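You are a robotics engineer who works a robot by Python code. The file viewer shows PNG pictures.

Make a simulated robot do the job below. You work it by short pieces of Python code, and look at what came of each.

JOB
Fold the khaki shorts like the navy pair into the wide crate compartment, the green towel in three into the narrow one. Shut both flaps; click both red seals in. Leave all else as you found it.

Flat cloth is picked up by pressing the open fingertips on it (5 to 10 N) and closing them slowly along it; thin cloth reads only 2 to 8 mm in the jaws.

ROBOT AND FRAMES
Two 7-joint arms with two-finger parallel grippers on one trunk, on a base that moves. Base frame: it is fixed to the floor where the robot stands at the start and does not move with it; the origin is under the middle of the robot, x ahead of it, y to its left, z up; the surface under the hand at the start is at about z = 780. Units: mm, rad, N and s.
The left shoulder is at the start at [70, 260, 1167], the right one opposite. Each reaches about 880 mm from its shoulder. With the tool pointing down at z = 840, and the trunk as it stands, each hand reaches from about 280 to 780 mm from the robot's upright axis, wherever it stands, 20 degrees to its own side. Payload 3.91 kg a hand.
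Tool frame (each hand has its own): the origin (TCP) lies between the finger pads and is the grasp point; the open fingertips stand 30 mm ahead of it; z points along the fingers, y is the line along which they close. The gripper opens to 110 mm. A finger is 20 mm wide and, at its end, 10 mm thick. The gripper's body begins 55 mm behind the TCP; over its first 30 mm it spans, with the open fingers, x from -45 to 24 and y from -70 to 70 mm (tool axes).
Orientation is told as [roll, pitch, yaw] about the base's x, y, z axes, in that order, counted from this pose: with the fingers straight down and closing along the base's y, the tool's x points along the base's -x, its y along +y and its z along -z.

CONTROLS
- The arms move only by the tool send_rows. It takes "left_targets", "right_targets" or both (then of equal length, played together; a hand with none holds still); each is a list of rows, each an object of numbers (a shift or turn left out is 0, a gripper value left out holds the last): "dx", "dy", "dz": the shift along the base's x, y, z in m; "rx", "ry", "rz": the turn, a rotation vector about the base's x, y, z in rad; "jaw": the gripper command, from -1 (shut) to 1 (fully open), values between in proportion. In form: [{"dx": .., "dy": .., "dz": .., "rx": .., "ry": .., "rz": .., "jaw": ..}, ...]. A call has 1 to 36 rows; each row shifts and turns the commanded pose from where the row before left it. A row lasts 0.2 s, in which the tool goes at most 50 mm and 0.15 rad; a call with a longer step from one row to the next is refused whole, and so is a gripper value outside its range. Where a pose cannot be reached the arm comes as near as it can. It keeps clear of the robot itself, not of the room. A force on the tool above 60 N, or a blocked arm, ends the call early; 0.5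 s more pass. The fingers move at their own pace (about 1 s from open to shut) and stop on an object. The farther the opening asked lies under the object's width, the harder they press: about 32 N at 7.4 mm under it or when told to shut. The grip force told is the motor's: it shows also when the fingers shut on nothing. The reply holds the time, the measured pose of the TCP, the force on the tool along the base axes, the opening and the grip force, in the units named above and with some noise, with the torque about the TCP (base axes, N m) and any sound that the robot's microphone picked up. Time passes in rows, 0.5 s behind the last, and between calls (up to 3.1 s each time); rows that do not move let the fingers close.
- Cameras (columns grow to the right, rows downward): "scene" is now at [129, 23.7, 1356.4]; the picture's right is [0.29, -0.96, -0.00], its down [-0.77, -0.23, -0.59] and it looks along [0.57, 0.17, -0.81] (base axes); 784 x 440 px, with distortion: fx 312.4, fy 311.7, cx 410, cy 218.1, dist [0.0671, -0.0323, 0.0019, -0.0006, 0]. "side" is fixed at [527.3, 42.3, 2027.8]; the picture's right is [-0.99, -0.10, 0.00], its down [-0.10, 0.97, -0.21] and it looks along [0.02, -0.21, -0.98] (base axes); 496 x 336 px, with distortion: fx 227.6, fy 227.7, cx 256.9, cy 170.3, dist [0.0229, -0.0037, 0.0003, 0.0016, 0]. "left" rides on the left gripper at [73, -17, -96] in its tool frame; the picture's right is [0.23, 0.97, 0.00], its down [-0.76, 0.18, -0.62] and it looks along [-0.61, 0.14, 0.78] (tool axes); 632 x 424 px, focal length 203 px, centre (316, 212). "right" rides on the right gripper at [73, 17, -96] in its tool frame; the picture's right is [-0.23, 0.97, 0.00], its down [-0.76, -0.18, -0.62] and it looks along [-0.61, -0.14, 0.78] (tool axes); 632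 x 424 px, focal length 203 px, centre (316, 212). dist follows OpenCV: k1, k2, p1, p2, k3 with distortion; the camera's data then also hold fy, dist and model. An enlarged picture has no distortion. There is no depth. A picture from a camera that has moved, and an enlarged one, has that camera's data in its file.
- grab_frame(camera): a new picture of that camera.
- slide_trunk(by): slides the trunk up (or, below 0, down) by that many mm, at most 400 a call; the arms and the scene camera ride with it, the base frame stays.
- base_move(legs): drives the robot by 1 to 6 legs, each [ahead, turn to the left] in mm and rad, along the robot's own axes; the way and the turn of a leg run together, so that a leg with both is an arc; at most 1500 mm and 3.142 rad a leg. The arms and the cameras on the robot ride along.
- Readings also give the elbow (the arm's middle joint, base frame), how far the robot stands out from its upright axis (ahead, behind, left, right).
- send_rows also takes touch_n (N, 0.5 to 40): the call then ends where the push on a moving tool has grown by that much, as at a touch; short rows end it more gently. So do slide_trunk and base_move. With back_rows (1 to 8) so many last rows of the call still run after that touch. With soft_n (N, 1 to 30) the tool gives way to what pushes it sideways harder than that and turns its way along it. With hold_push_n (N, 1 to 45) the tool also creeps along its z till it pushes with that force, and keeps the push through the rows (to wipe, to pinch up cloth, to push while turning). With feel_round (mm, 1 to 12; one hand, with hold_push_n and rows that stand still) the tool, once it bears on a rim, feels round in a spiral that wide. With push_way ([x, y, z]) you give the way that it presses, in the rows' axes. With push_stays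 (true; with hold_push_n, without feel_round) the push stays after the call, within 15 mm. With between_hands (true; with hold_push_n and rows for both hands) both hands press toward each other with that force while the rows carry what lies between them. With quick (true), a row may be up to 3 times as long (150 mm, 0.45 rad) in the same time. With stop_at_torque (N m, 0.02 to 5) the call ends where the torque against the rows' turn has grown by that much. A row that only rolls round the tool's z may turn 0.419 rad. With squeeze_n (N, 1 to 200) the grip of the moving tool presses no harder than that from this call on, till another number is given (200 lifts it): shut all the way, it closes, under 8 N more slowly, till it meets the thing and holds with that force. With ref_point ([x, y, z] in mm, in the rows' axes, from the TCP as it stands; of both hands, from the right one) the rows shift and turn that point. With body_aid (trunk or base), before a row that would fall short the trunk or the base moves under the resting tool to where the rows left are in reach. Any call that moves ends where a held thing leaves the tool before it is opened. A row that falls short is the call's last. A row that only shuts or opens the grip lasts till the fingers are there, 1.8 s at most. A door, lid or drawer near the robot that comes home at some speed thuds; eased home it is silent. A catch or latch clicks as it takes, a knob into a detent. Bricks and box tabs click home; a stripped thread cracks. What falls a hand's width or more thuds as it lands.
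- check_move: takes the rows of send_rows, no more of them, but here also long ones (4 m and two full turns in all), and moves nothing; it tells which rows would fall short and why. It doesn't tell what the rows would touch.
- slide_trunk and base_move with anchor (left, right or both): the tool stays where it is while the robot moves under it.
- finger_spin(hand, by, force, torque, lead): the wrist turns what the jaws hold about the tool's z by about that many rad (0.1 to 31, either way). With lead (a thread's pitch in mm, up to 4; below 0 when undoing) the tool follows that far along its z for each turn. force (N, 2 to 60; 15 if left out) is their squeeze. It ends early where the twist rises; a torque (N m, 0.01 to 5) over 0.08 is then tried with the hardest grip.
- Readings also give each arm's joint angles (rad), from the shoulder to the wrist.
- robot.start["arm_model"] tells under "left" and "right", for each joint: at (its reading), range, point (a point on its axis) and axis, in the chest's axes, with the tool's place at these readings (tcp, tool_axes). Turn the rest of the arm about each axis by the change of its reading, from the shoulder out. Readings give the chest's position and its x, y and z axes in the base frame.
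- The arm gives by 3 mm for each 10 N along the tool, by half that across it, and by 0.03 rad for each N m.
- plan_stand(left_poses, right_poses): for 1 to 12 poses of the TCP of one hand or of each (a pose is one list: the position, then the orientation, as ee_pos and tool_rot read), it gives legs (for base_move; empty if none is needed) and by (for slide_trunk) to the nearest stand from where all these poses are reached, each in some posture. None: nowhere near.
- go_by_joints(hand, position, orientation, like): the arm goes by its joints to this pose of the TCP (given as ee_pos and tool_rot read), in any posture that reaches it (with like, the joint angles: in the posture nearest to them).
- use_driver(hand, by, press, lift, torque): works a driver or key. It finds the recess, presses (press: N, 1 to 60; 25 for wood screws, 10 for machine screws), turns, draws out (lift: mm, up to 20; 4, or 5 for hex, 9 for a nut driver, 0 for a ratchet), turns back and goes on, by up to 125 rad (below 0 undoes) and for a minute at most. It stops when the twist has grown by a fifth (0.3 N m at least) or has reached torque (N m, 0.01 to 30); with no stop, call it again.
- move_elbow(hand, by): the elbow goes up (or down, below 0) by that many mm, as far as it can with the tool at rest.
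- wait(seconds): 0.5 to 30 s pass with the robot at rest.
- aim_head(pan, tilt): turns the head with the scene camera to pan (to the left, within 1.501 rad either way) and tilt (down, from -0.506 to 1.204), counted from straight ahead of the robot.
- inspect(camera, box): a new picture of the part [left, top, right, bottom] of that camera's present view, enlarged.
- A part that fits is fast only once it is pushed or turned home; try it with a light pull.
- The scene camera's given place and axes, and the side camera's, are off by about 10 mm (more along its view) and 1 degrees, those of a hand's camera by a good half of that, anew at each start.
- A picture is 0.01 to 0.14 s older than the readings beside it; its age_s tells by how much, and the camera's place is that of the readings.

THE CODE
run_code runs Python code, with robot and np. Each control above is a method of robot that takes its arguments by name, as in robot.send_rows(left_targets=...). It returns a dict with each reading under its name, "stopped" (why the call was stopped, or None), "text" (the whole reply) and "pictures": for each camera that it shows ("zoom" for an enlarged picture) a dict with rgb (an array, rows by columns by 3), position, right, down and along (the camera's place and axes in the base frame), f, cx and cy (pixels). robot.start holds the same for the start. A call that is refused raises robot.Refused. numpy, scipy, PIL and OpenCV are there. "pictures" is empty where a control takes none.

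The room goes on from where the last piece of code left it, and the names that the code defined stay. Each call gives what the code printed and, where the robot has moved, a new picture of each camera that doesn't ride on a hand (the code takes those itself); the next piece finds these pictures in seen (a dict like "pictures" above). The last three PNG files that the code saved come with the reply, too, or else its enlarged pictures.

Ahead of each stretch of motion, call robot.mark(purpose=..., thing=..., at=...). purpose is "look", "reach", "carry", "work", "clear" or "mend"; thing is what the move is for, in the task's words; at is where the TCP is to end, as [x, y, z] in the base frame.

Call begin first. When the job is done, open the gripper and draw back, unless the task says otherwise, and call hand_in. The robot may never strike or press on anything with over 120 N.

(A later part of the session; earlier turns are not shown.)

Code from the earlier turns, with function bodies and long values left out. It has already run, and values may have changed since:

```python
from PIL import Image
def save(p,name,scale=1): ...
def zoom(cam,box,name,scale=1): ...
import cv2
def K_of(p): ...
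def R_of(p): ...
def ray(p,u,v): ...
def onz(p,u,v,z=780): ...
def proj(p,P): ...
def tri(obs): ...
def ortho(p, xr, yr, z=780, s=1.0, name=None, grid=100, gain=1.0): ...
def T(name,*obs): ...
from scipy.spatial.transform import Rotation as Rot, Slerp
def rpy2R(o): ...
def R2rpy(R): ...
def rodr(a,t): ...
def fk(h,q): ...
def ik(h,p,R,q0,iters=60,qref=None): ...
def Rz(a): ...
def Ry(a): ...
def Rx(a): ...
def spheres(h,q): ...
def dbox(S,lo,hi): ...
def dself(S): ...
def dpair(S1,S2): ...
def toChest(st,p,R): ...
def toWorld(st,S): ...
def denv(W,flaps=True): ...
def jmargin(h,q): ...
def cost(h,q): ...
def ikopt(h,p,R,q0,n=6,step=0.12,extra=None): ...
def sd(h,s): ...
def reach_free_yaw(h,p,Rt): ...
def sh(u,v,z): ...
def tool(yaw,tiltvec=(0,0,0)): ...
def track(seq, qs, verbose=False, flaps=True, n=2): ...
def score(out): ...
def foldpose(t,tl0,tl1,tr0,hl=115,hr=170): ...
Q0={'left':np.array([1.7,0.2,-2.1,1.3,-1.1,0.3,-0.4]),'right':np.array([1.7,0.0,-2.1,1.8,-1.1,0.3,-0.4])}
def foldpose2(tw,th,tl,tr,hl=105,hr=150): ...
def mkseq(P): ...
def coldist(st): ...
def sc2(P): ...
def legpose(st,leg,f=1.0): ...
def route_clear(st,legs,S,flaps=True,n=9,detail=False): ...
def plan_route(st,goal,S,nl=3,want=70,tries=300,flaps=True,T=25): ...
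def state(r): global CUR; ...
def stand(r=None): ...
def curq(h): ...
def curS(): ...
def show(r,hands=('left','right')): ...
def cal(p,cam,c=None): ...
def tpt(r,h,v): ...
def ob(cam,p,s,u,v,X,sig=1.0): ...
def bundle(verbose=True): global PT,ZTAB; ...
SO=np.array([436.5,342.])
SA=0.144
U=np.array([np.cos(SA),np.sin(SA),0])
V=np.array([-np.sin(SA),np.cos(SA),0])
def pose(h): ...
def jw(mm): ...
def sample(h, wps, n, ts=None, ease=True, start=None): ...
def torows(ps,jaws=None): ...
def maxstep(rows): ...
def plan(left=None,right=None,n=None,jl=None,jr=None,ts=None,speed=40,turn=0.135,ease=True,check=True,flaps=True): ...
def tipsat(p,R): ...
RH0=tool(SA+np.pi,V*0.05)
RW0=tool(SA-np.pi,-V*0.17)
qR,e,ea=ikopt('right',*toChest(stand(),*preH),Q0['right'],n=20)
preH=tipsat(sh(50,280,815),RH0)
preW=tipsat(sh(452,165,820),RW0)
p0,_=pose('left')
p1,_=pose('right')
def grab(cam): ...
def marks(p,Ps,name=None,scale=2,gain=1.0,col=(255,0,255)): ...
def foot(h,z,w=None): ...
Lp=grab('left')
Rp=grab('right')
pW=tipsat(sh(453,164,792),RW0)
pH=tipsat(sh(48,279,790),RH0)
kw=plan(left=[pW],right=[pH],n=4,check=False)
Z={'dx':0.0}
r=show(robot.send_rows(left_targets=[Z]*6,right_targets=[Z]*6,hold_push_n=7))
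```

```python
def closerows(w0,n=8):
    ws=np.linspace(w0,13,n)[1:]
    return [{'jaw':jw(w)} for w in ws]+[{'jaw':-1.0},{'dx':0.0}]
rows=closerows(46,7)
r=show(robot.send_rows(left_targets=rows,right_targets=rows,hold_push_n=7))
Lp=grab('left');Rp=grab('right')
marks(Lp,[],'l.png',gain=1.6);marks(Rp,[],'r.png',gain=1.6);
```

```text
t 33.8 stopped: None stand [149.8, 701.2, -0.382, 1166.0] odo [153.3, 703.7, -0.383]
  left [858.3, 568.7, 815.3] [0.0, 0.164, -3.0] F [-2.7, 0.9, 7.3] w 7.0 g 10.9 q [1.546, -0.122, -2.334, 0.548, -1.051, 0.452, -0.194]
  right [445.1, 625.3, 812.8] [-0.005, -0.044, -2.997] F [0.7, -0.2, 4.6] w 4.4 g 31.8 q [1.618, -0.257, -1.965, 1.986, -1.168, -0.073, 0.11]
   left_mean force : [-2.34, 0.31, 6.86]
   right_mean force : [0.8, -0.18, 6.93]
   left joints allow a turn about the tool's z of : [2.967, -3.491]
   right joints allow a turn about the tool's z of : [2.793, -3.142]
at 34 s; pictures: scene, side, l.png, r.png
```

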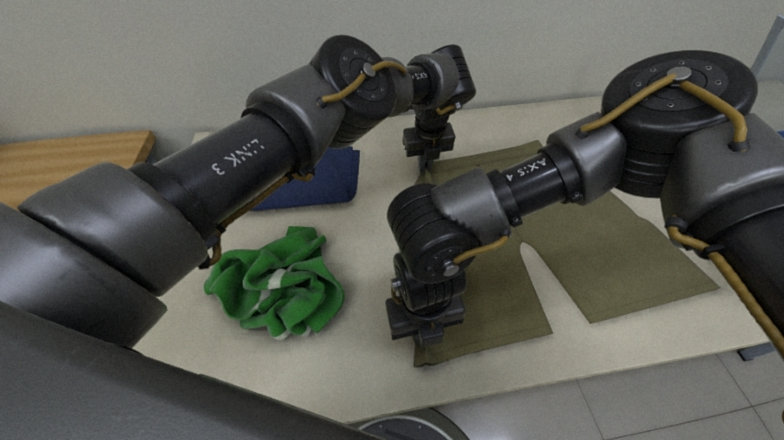

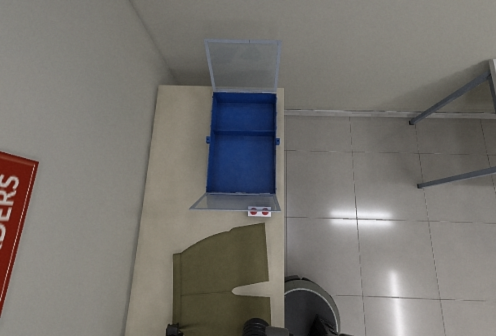

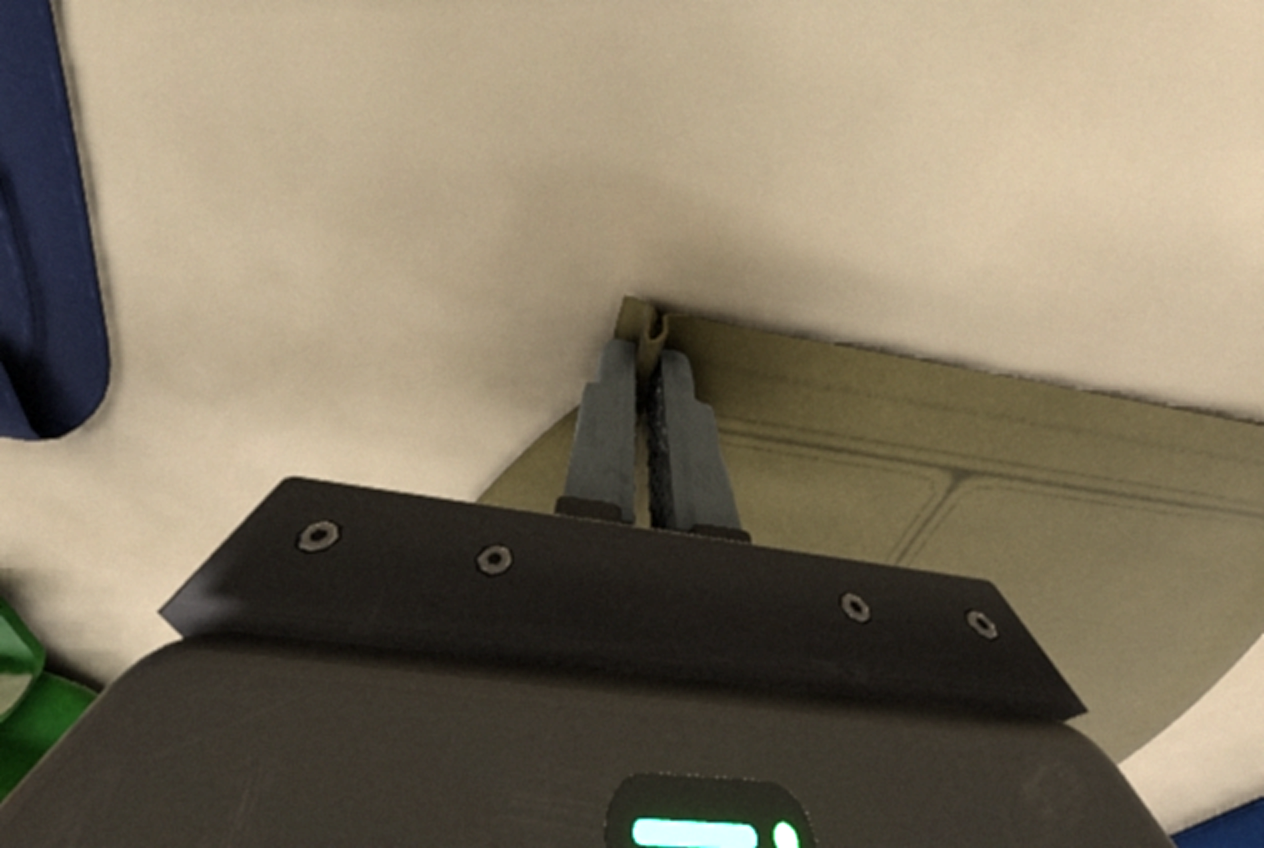

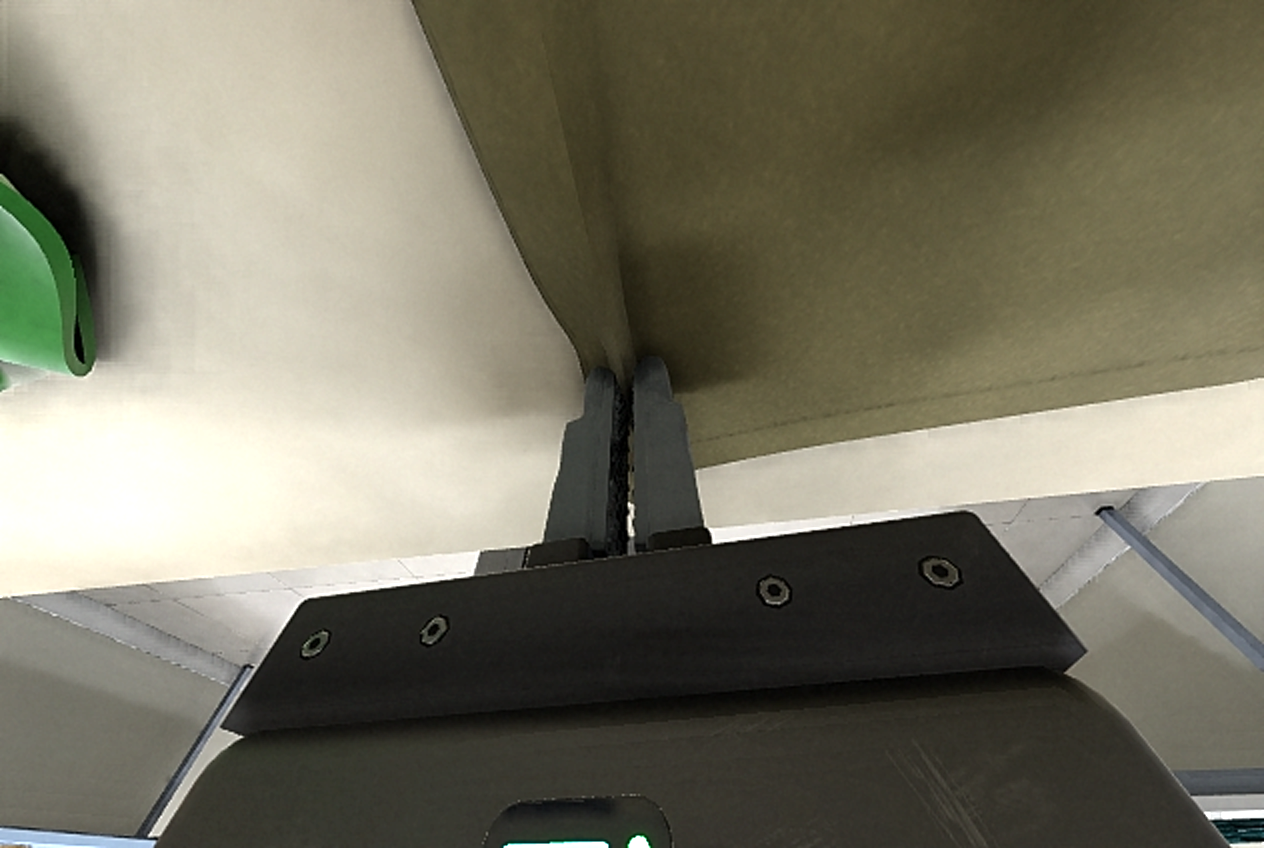

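```python
def zc(cam,box): return cal(robot.inspect(camera=cam,box=box)['pictures']['zoom'],cam)
def tosh(P):
    P=np.array(P,float); return np.r_[(P[...,:2]-SO)@U[:2],(P[...,:2]-SO)@V[:2]]
def ortho_sh(p,ur,vr,z,s,name,grid=50,gain=1.0,O=None,A=None):
    O=SO if O is None else O; A=SA if A is None else A
    q=dict(p); Q=Rz(A); q['position']=Q.T@(np.array(p['position'])-np.r_[O,0])
    for k in ('right','down','along'): q[k]=Q.T@np.array(p[k])
    return ortho(q,ur,vr,z,s,name,grid,gain)
Zd=zc('side',[150,205,300,336]); ortho_sh(Zd,(-60,540),(-380,340),783,1.8,'o1.png',gain=1.3)
Zs2=zc('scene',[385,130,745,380]); ortho_sh(Zs2,(-60,540),(-380,340),783,1.8,'o2.png',gain=1.3)
print(tosh(onz(Lp,958/2,473/2,784)))
print(robot.wait(seconds=0.5)['left_grip_force'] if False else '')
```

```text
[438.4  24.7]
at 34 s; pictures: o1.png, o2.png
```

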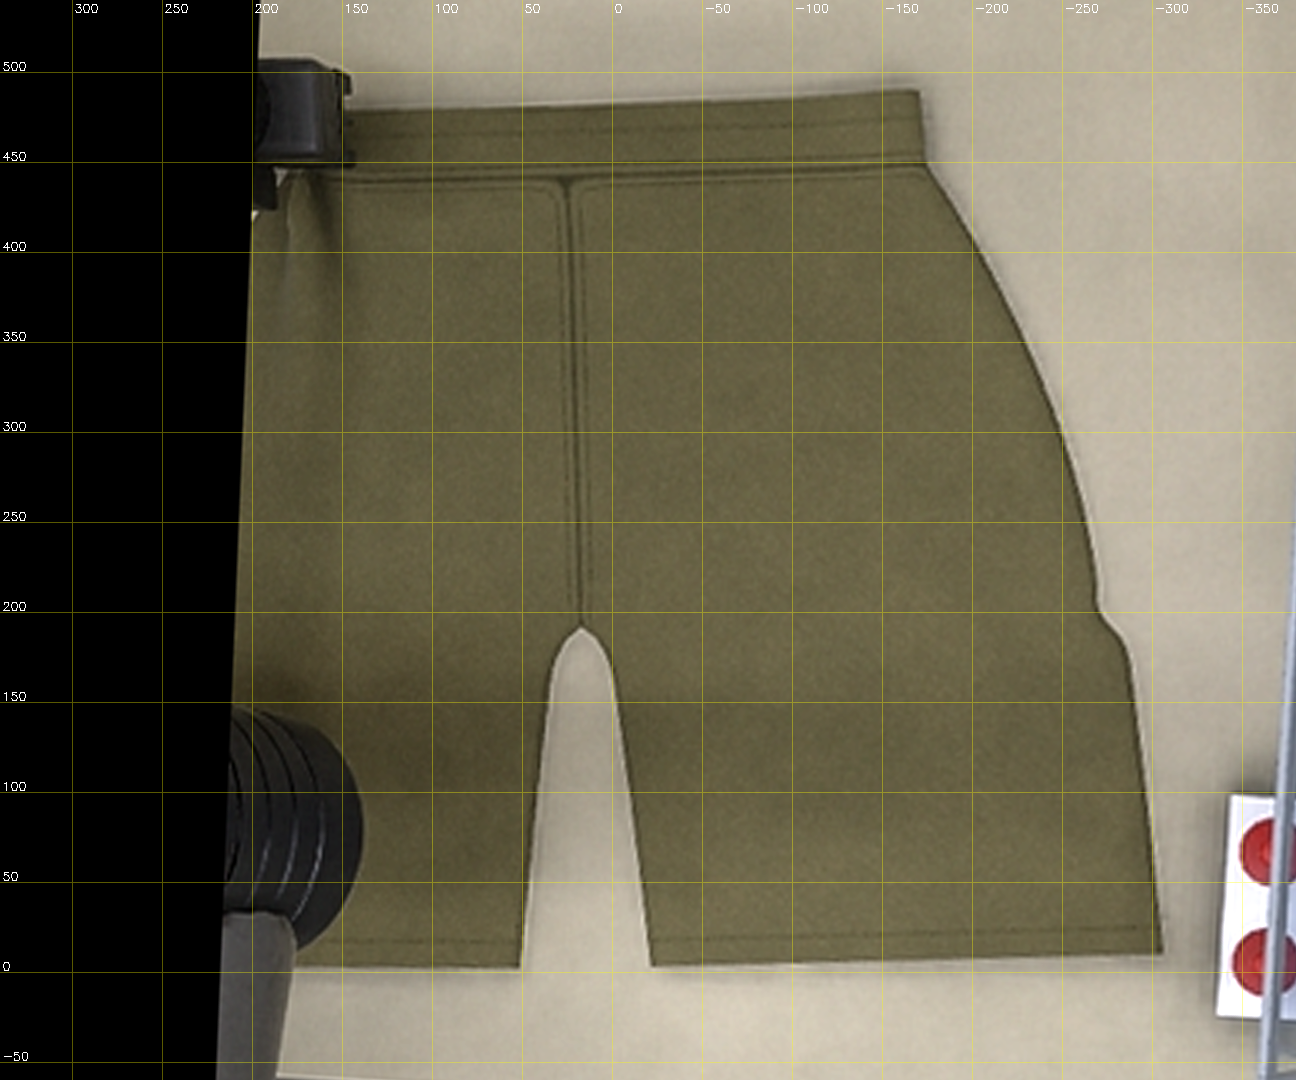

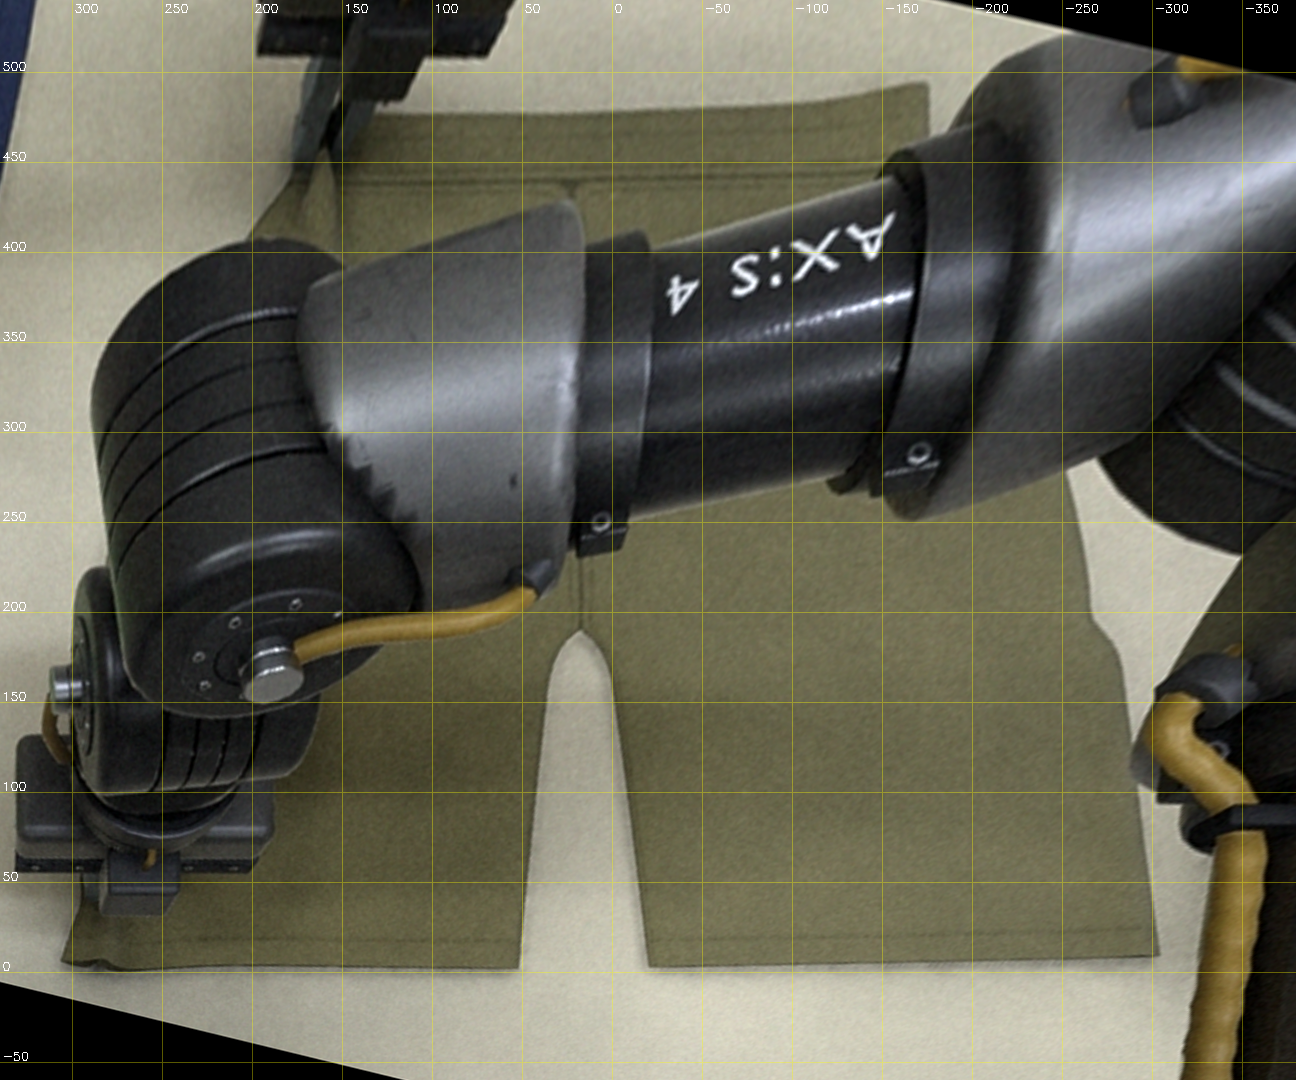

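```python
def foldW(t,tl,zend=800):
    return tipsat(sh(453+5*t,29+135*np.cos(np.pi*t),785+(zend-785)*t+100*np.sin(np.pi*t)),tool(SA-np.pi,-V*tl))
def foldH(t,zend=798):
    return tipsat(sh(48+8*t,20+259*np.cos(np.pi*t),783+(zend-783)*t+150*np.sin(np.pi*t)),tool(SA+np.pi,V*0.05*(1-t)))
tw,th=0.33,0.43
fs=np.linspace(0,1,6)[1:]
kw=plan(left=[foldW(tw*f,0.165+0.285*f) for f in fs],right=[foldH(th*f) for f in fs],n=14)
st=stand(); seq=[(st,{'left':foldW(tw*f,0.165+0.285*f),'right':foldH(th*f)}) for f in (0.5,1)]
for f in (.33,.66,1): seq.append((legpose(st,(95,-0.38),f),{'left':foldW(tw,0.45),'right':foldH(th)}))
for f in (.33,.66,1): seq.append((legpose(st,(95,-0.38)),{'left':foldW(tw+(1-tw)*f,0.45),'right':foldH(th+(1-th)*f)}))
o=track(seq,{h:curq(h) for h in ('left','right')},True); print(coldist(seq[-1][0]))
```

```text
rows 14 step [26.9, 0.03]  | left err0 jm0.14 self25 table 75 | right err0 jm0.15 self24 table 80 pair 74
  check: every row is in reach
l e0 j2 0.31 self40 table118 q[ 1.7 -0.1 -2.2  0.8 -1.1  0.2 -0.1] | r e0 j2 0.32 self36 table169 q[ 1.9 -0.1 -1.9  2.2 -1.1  0.1  0.1] pair 122
l e0 j2 0.14 self25 table150 q[ 1.7 -0.3 -2.3  0.6 -1.2  0.2 -0.1] | r e0 j4 0.30 self64 table225 q[ 2.1  0.3 -2.1  2.2 -1.   0.3 -0.2] pair 124
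l e0 j5 0.31 self51 table150 q[ 1.8  0.  -2.2  1.2 -1.2  0.   0.2] | r e0 j4 0.32 self54 table225 q[ 2.1  0.2 -1.9  2.2 -1.1  0.3 -0.2] pair 140
l e0 j3 0.29 self68 table150 q[ 1.9  0.3 -2.3  1.6 -1.2 -0.1  0.5] | r e0 j5 0.32 self44 lflap217 q[ 2.   0.1 -1.8  2.2 -1.1  0.3 -0.2] pair 145
l e0 j5 0.24 self85 table150 q[ 1.9  0.5 -2.3  1.9 -1.2 -0.2  0.7] | r e0 j2 0.31 self30 lflap220 q[ 2.  -0.1 -1.8  2.1 -1.1  0.3 -0.2] pair 150
l e0 j5 0.25 self69 table166 q[ 1.9  0.3 -2.3  1.5 -1.2 -0.   0.5] | r e0 j5 0.39 self55 lflap193 q[ 2.   0.2 -2.   2.  -1.1  0.3 -0.7] pair 168
l e0 j5 0.24 self54 table136 q[ 1.7  0.1 -2.2  1.  -1.2  0.   0.3] | r e0 j3 0.38 self67 lflap103 q[ 1.9  0.3 -2.2  1.7 -1.   0.3 -1.1] pair 191
l e0 j5 0.26 self41 table74 q[ 1.5 -0.1 -2.2  0.6 -1.2  0.   0.1] | r e0 j5 0.39 self72 lflap61 q[ 1.7  0.3 -2.1  1.4 -1.1  0.2 -1.3] pair 204
47.33987611090113
at 34 s; pictures: scene, side
```

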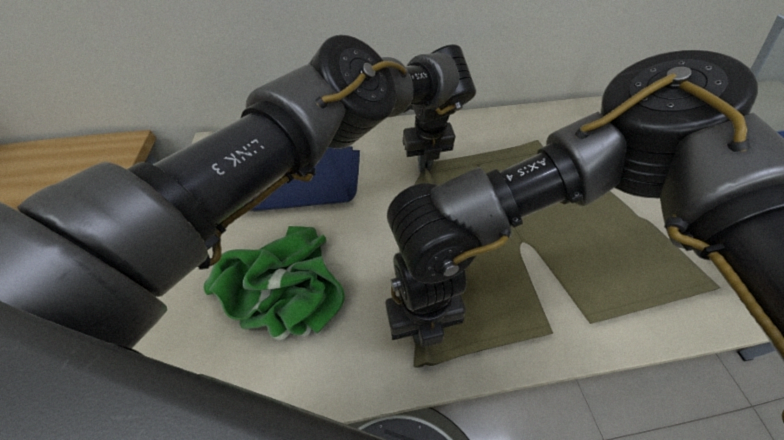

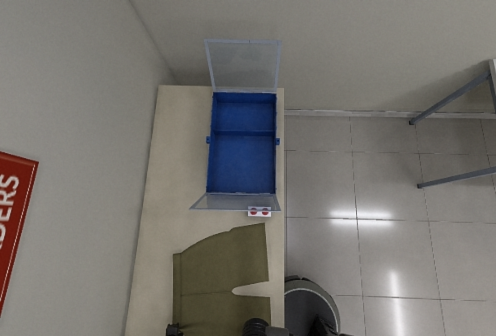

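```python
robot.mark(purpose='work',thing='khaki shorts, fold the left half onto the right',at=foldH(1)[0].tolist())
r=show(robot.send_rows(**kw))
Lp=grab('left');Rp=grab('right')
marks(Lp,[],'l.png',gain=1.6);marks(Rp,[],'r.png',gain=1.6);
```

```text
t 37.1 stopped: None stand [151.1, 700.5, -0.382, 1166.1] odo [153.3, 703.7, -0.383]
  left [859.5, 501.4, 899.1] [0.0, 0.45, -2.995] F [-1.1, 0.2, -0.2] w 6.3 g 8.6 q [1.655, -0.258, -2.243, 0.553, -1.171, 0.178, -0.122]
  right [477.6, 424.1, 962.9] [0.002, -0.038, -2.997] F [0.4, -0.2, -0.5] w 4.4 g 31.7 q [1.997, 0.328, -1.906, 2.208, -1.192, 0.248, -0.246]
   left joints allow a turn about the tool's z of : [3.142, -3.665]
   right joints allow a turn about the tool's z of : [3.142, -2.793]
at 38 s; pictures: scene, side, l.png, r.png
```

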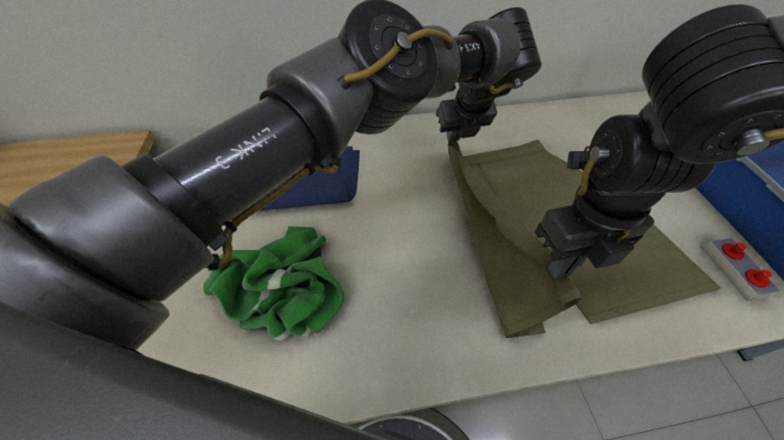

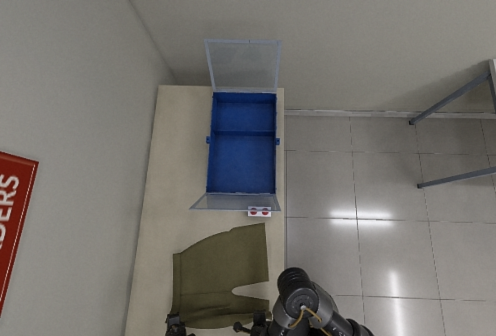

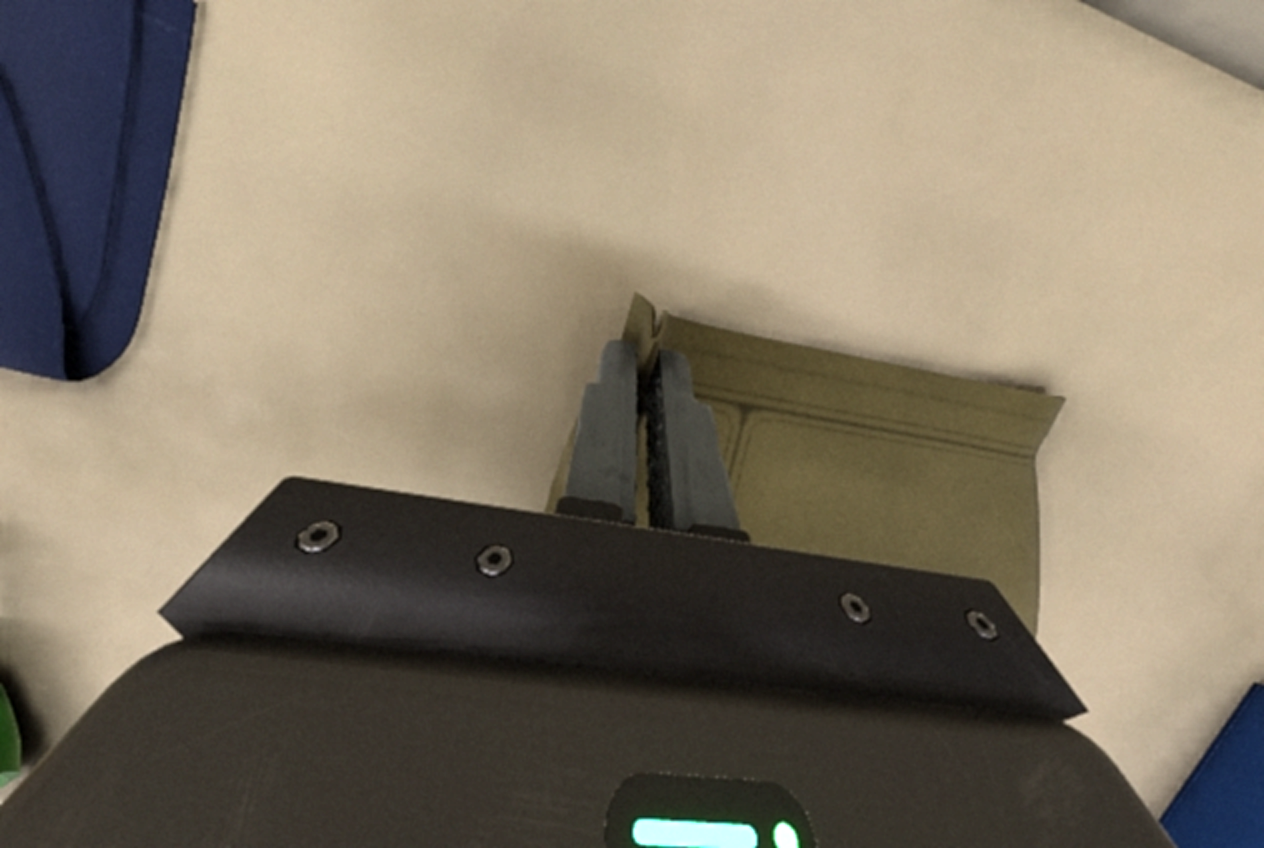

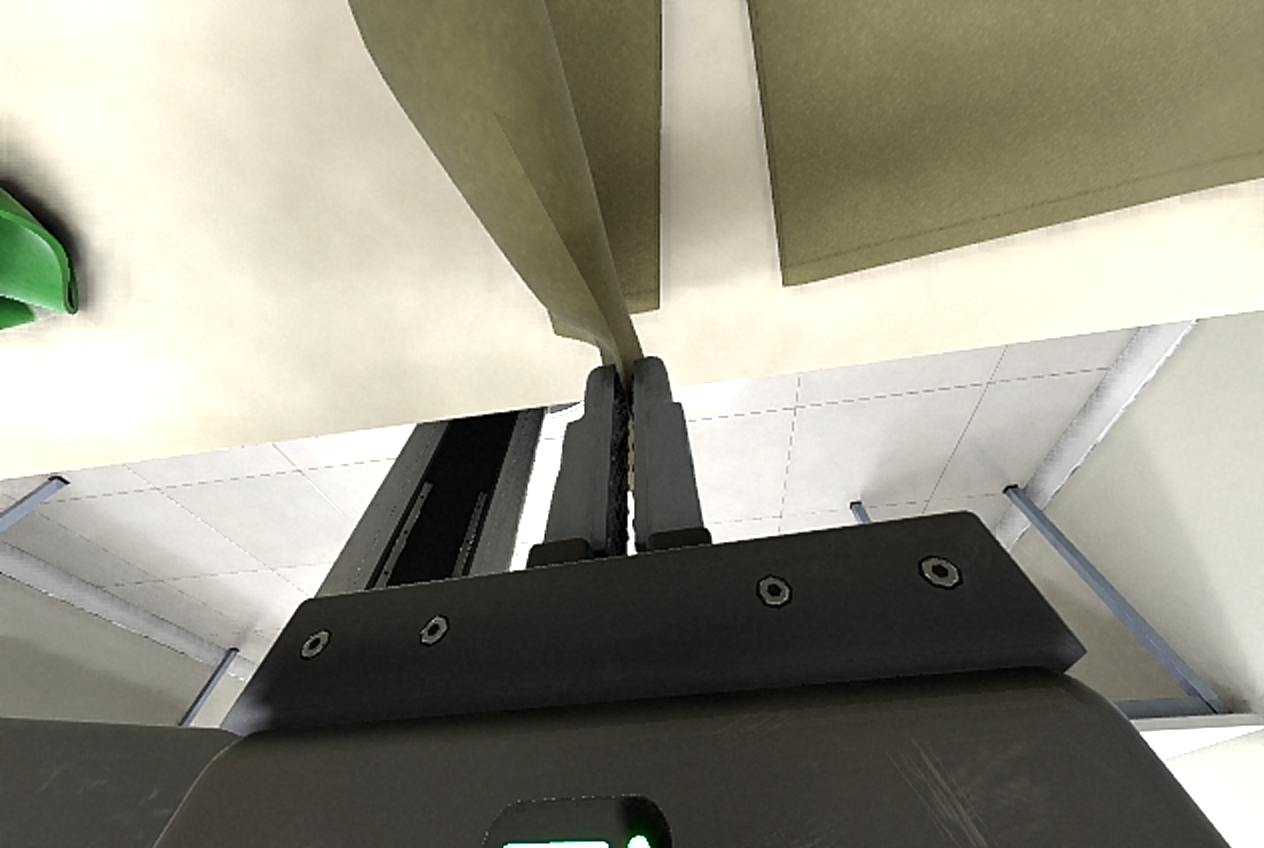

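```python
r=show(robot.base_move(legs=[[92,-0.38]],anchor='both'))
fs=np.linspace(0,1,7)[1:]
kw=plan(left=[foldW(tw+(1-tw)*f,0.45,812) for f in fs],right=[foldH(th+(1-th)*f,810) for f in fs],n=18)
```

```text
t 42.3 stopped: None stand [228.8, 651.1, -0.763, 1167.1] odo [226.4, 649.7, -0.763]
  left [860.6, 501.2, 899.2] [0.003, 0.454, -2.998] F [-0.8, -0.1, 0.0] w 6.3 g 8.5 q [1.819, 0.538, -2.082, 1.827, -1.405, -0.265, 0.613]
  right [477.6, 424.1, 963.9] [0.0, -0.035, -3.004] F [-0.2, 0.1, -0.6] w 4.4 g 32.1 q [1.993, -0.087, -1.772, 2.131, -1.155, 0.267, -0.246]
rows 18 step [30.55, 0.0]  | left err0 jm0.12 self42 table 86 | right err0 jm0.30 self34 lflap 62 pair 153
  check: every row is in reach
at 43 s; pictures: scene, side
```

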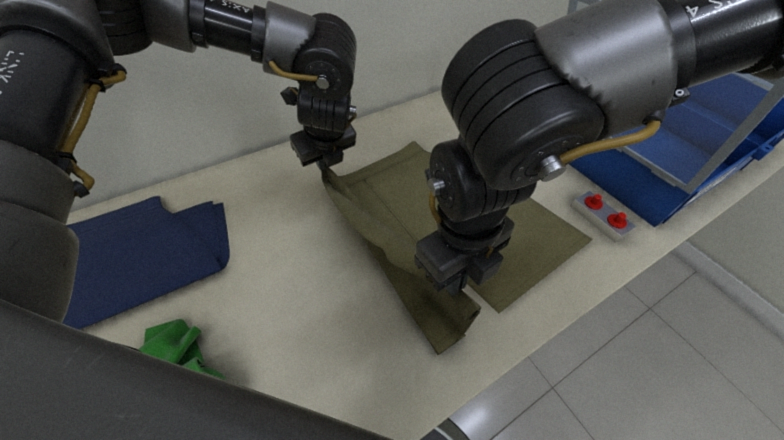

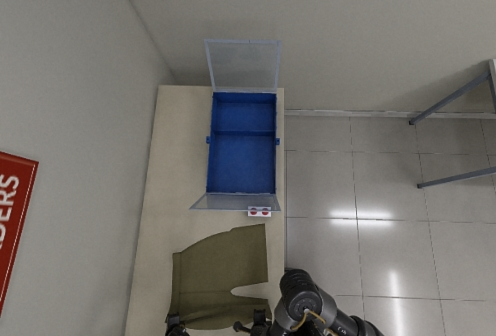

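```python
r=show(robot.send_rows(**kw))
Zd=zc('side',[150,205,300,336]); ortho_sh(Zd,(-60,540),(-380,140),785,1.8,'o1.png',gain=1.3)
Lp=grab('left');Rp=grab('right')
marks(Lp,[],'l.png',gain=1.6);marks(Rp,[],'r.png',gain=1.6);
```

```text
t 46.6 stopped: None stand [228.9, 650.8, -0.763, 1166.9] odo [226.4, 649.7, -0.763]
  left [891.7, 300.7, 839.1] [0.002, 0.45, -2.998] F [-2.4, -0.6, 0.0] w 6.7 g 8.9 q [1.587, -0.072, -2.306, 0.663, -1.166, 0.127, 0.178]
  right [526.6, 112.9, 839.2] [0.005, 0.002, -2.993] F [1.8, 1.1, -0.2] w 4.4 g 31.8 q [1.747, 0.269, -2.187, 1.435, -1.026, 0.236, -1.302]
   left joints allow a turn about the tool's z of : [3.316, -3.316]
   right joints allow a turn about the tool's z of : [4.363, -1.92]
at 47 s; pictures: scene, side, o1.png, l.png, r.png
```

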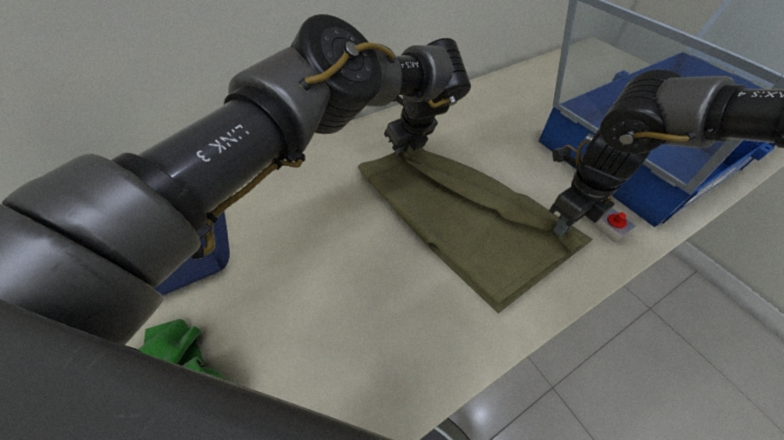

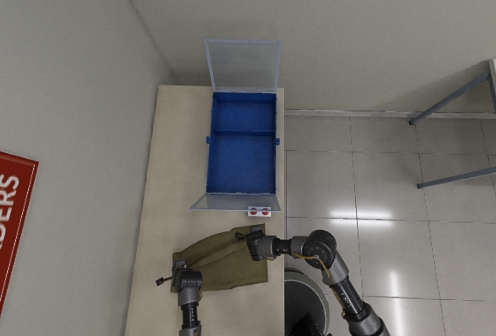

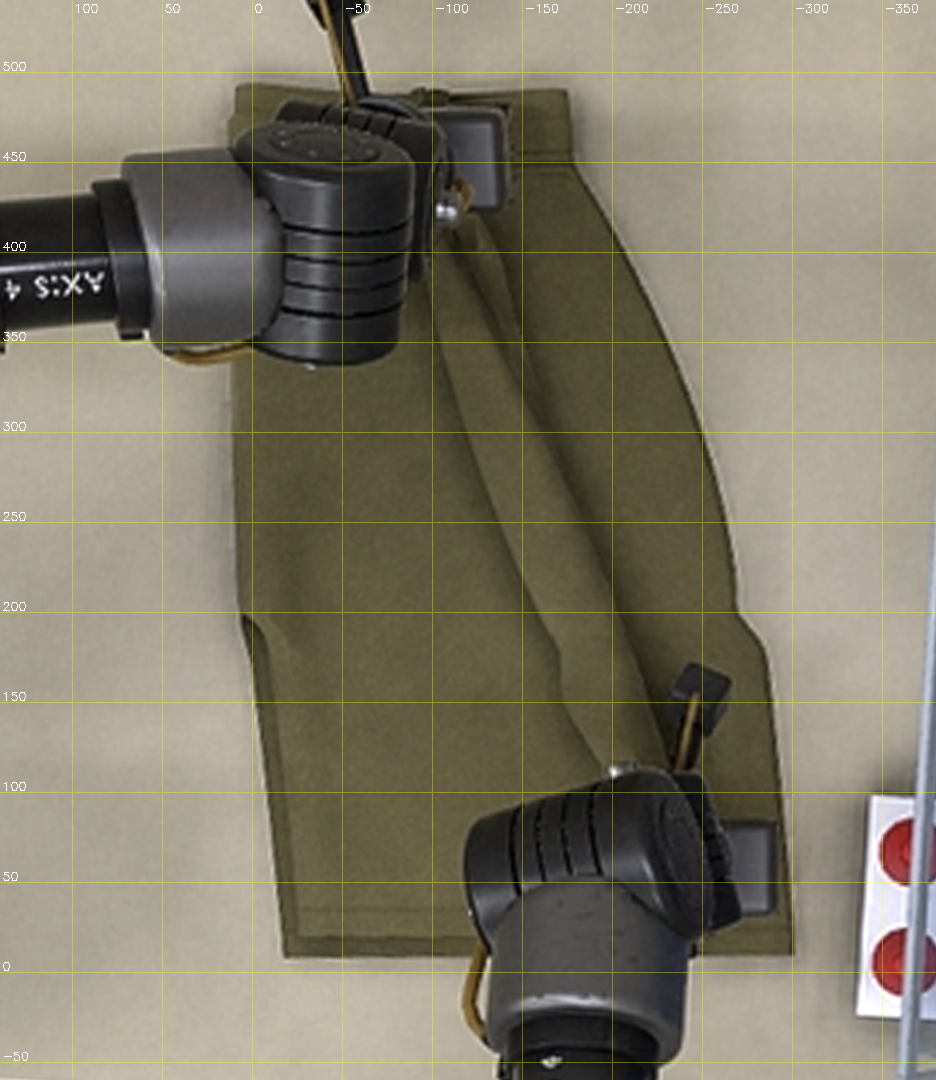

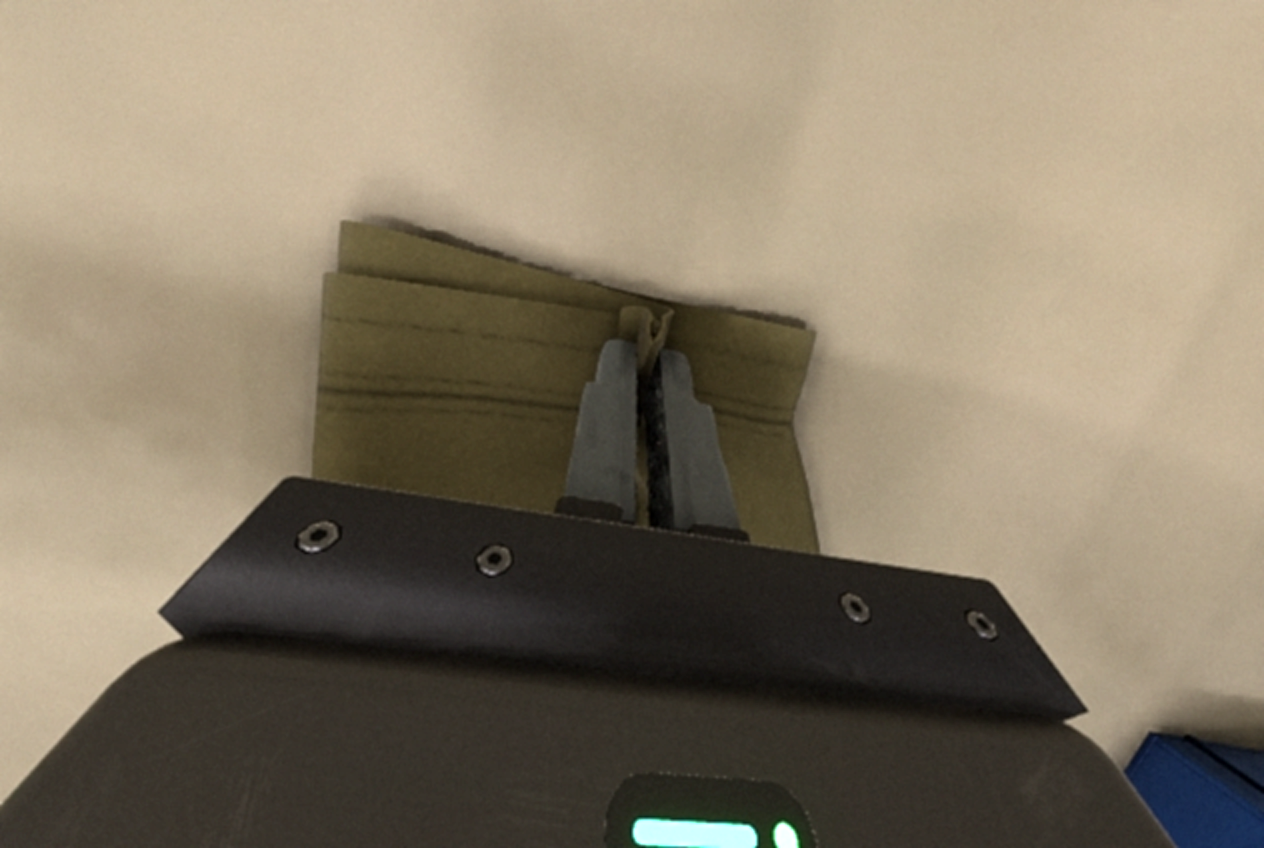

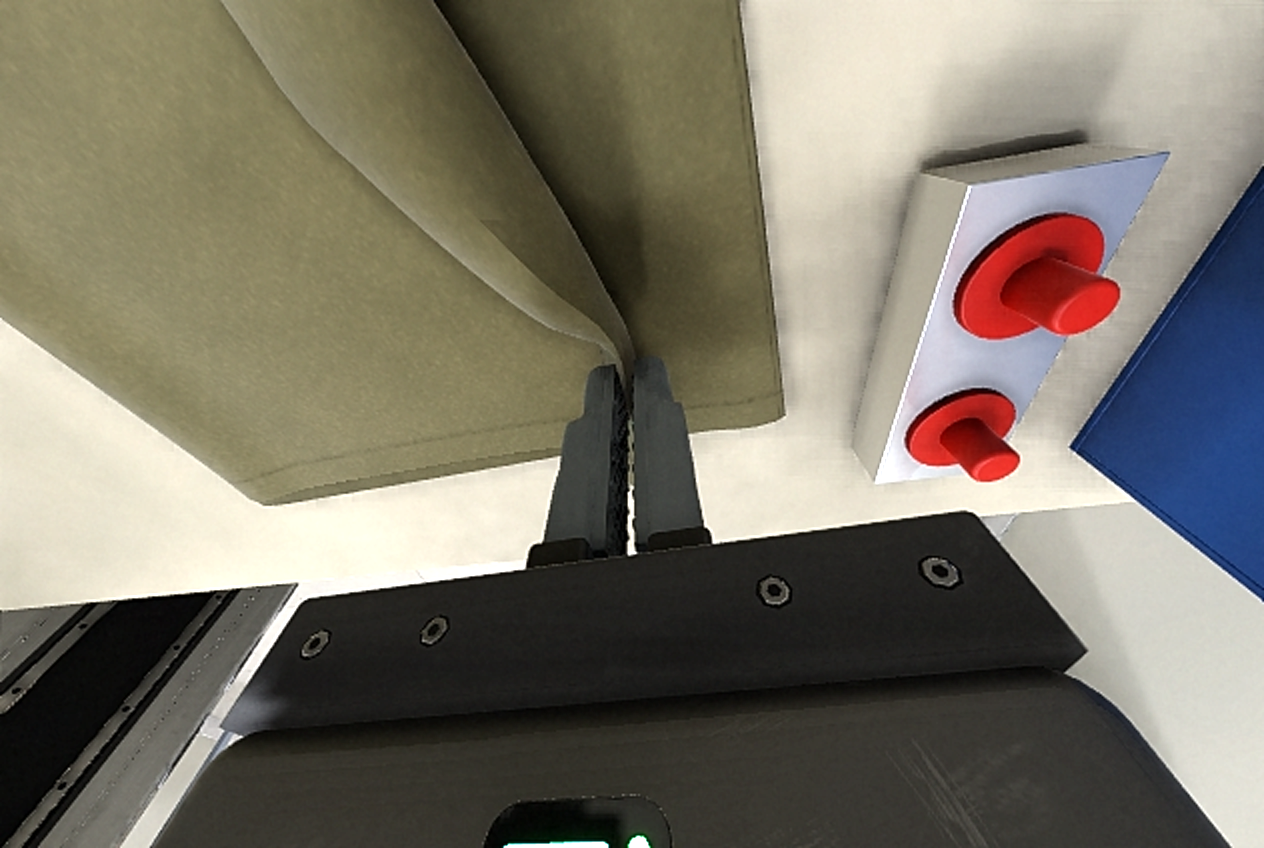

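```python
pl,Rl=pose('left');pr,Rr=pose('right')
def rotabout(p,R,w,d=(0,0,0)):
    # turn about the fingertips and shift them by d
    tip=p+30*R[:,2]; R2=Rot.from_rotvec(w).as_matrix()@R; return tipsat(tip+np.array(d,float),R2)
a=[rotabout(pl,Rl,0*U,[0,0,-9]-2*U),rotabout(pl,Rl,-0.08*U,-V*20+[0,0,-8]-2*U)]
b=[rotabout(pr,Rr,0*U,[0,0,-10]),rotabout(pr,Rr,-0.08*U,-V*20+[0,0,-9])]
j=[None]*3+[jw(20),jw(32),jw(44),jw(44),jw(44)]
kw=plan(left=a,right=b,n=8,jl=j,jr=j,ts=[0.4,1])
robot.mark(purpose='clear',thing='khaki shorts, let go of the folded corners',at=b[-1][0].tolist())
r=show(robot.send_rows(**kw))
Zd=zc('side',[150,205,300,336]); ortho_sh(Zd,(-60,540),(-380,140),785,1.8,'o1.png',gain=1.3)
Lp=grab('left');Rp=grab('right')
marks(Lp,[],'l.png',gain=1.6);marks(Rp,[],'r.png',gain=1.6);
```

```text
rows 8 step [5.06, 0.02]  | left err0 jm0.24 self42 table 75 | right err0 jm0.38 self72 lflap 61 pair 201
  check: every row is in reach
t 48.7 stopped: None stand [228.5, 650.6, -0.763, 1166.9] odo [226.4, 649.7, -0.763]
  left [892.5, 282.7, 831.0] [0.082, 0.447, -2.96] F [-0.2, -0.1, 0.3] w 44.4 g 0.0 q [1.56, -0.08, -2.29, 0.621, -1.105, 0.103, 0.195]
  right [527.9, 95.8, 830.5] [0.075, 0.0, -2.995] F [-0.5, 0.3, -0.4] w 43.7 g 0.1 q [1.735, 0.258, -2.213, 1.412, -1.019, 0.175, -1.311]
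   left joints allow a turn about the tool's z of : [3.316, -6.283]
   right joints allow a turn about the tool's z of : [4.538, -1.745]
at 49 s; pictures: scene, side, o1.png, l.png, r.png
```

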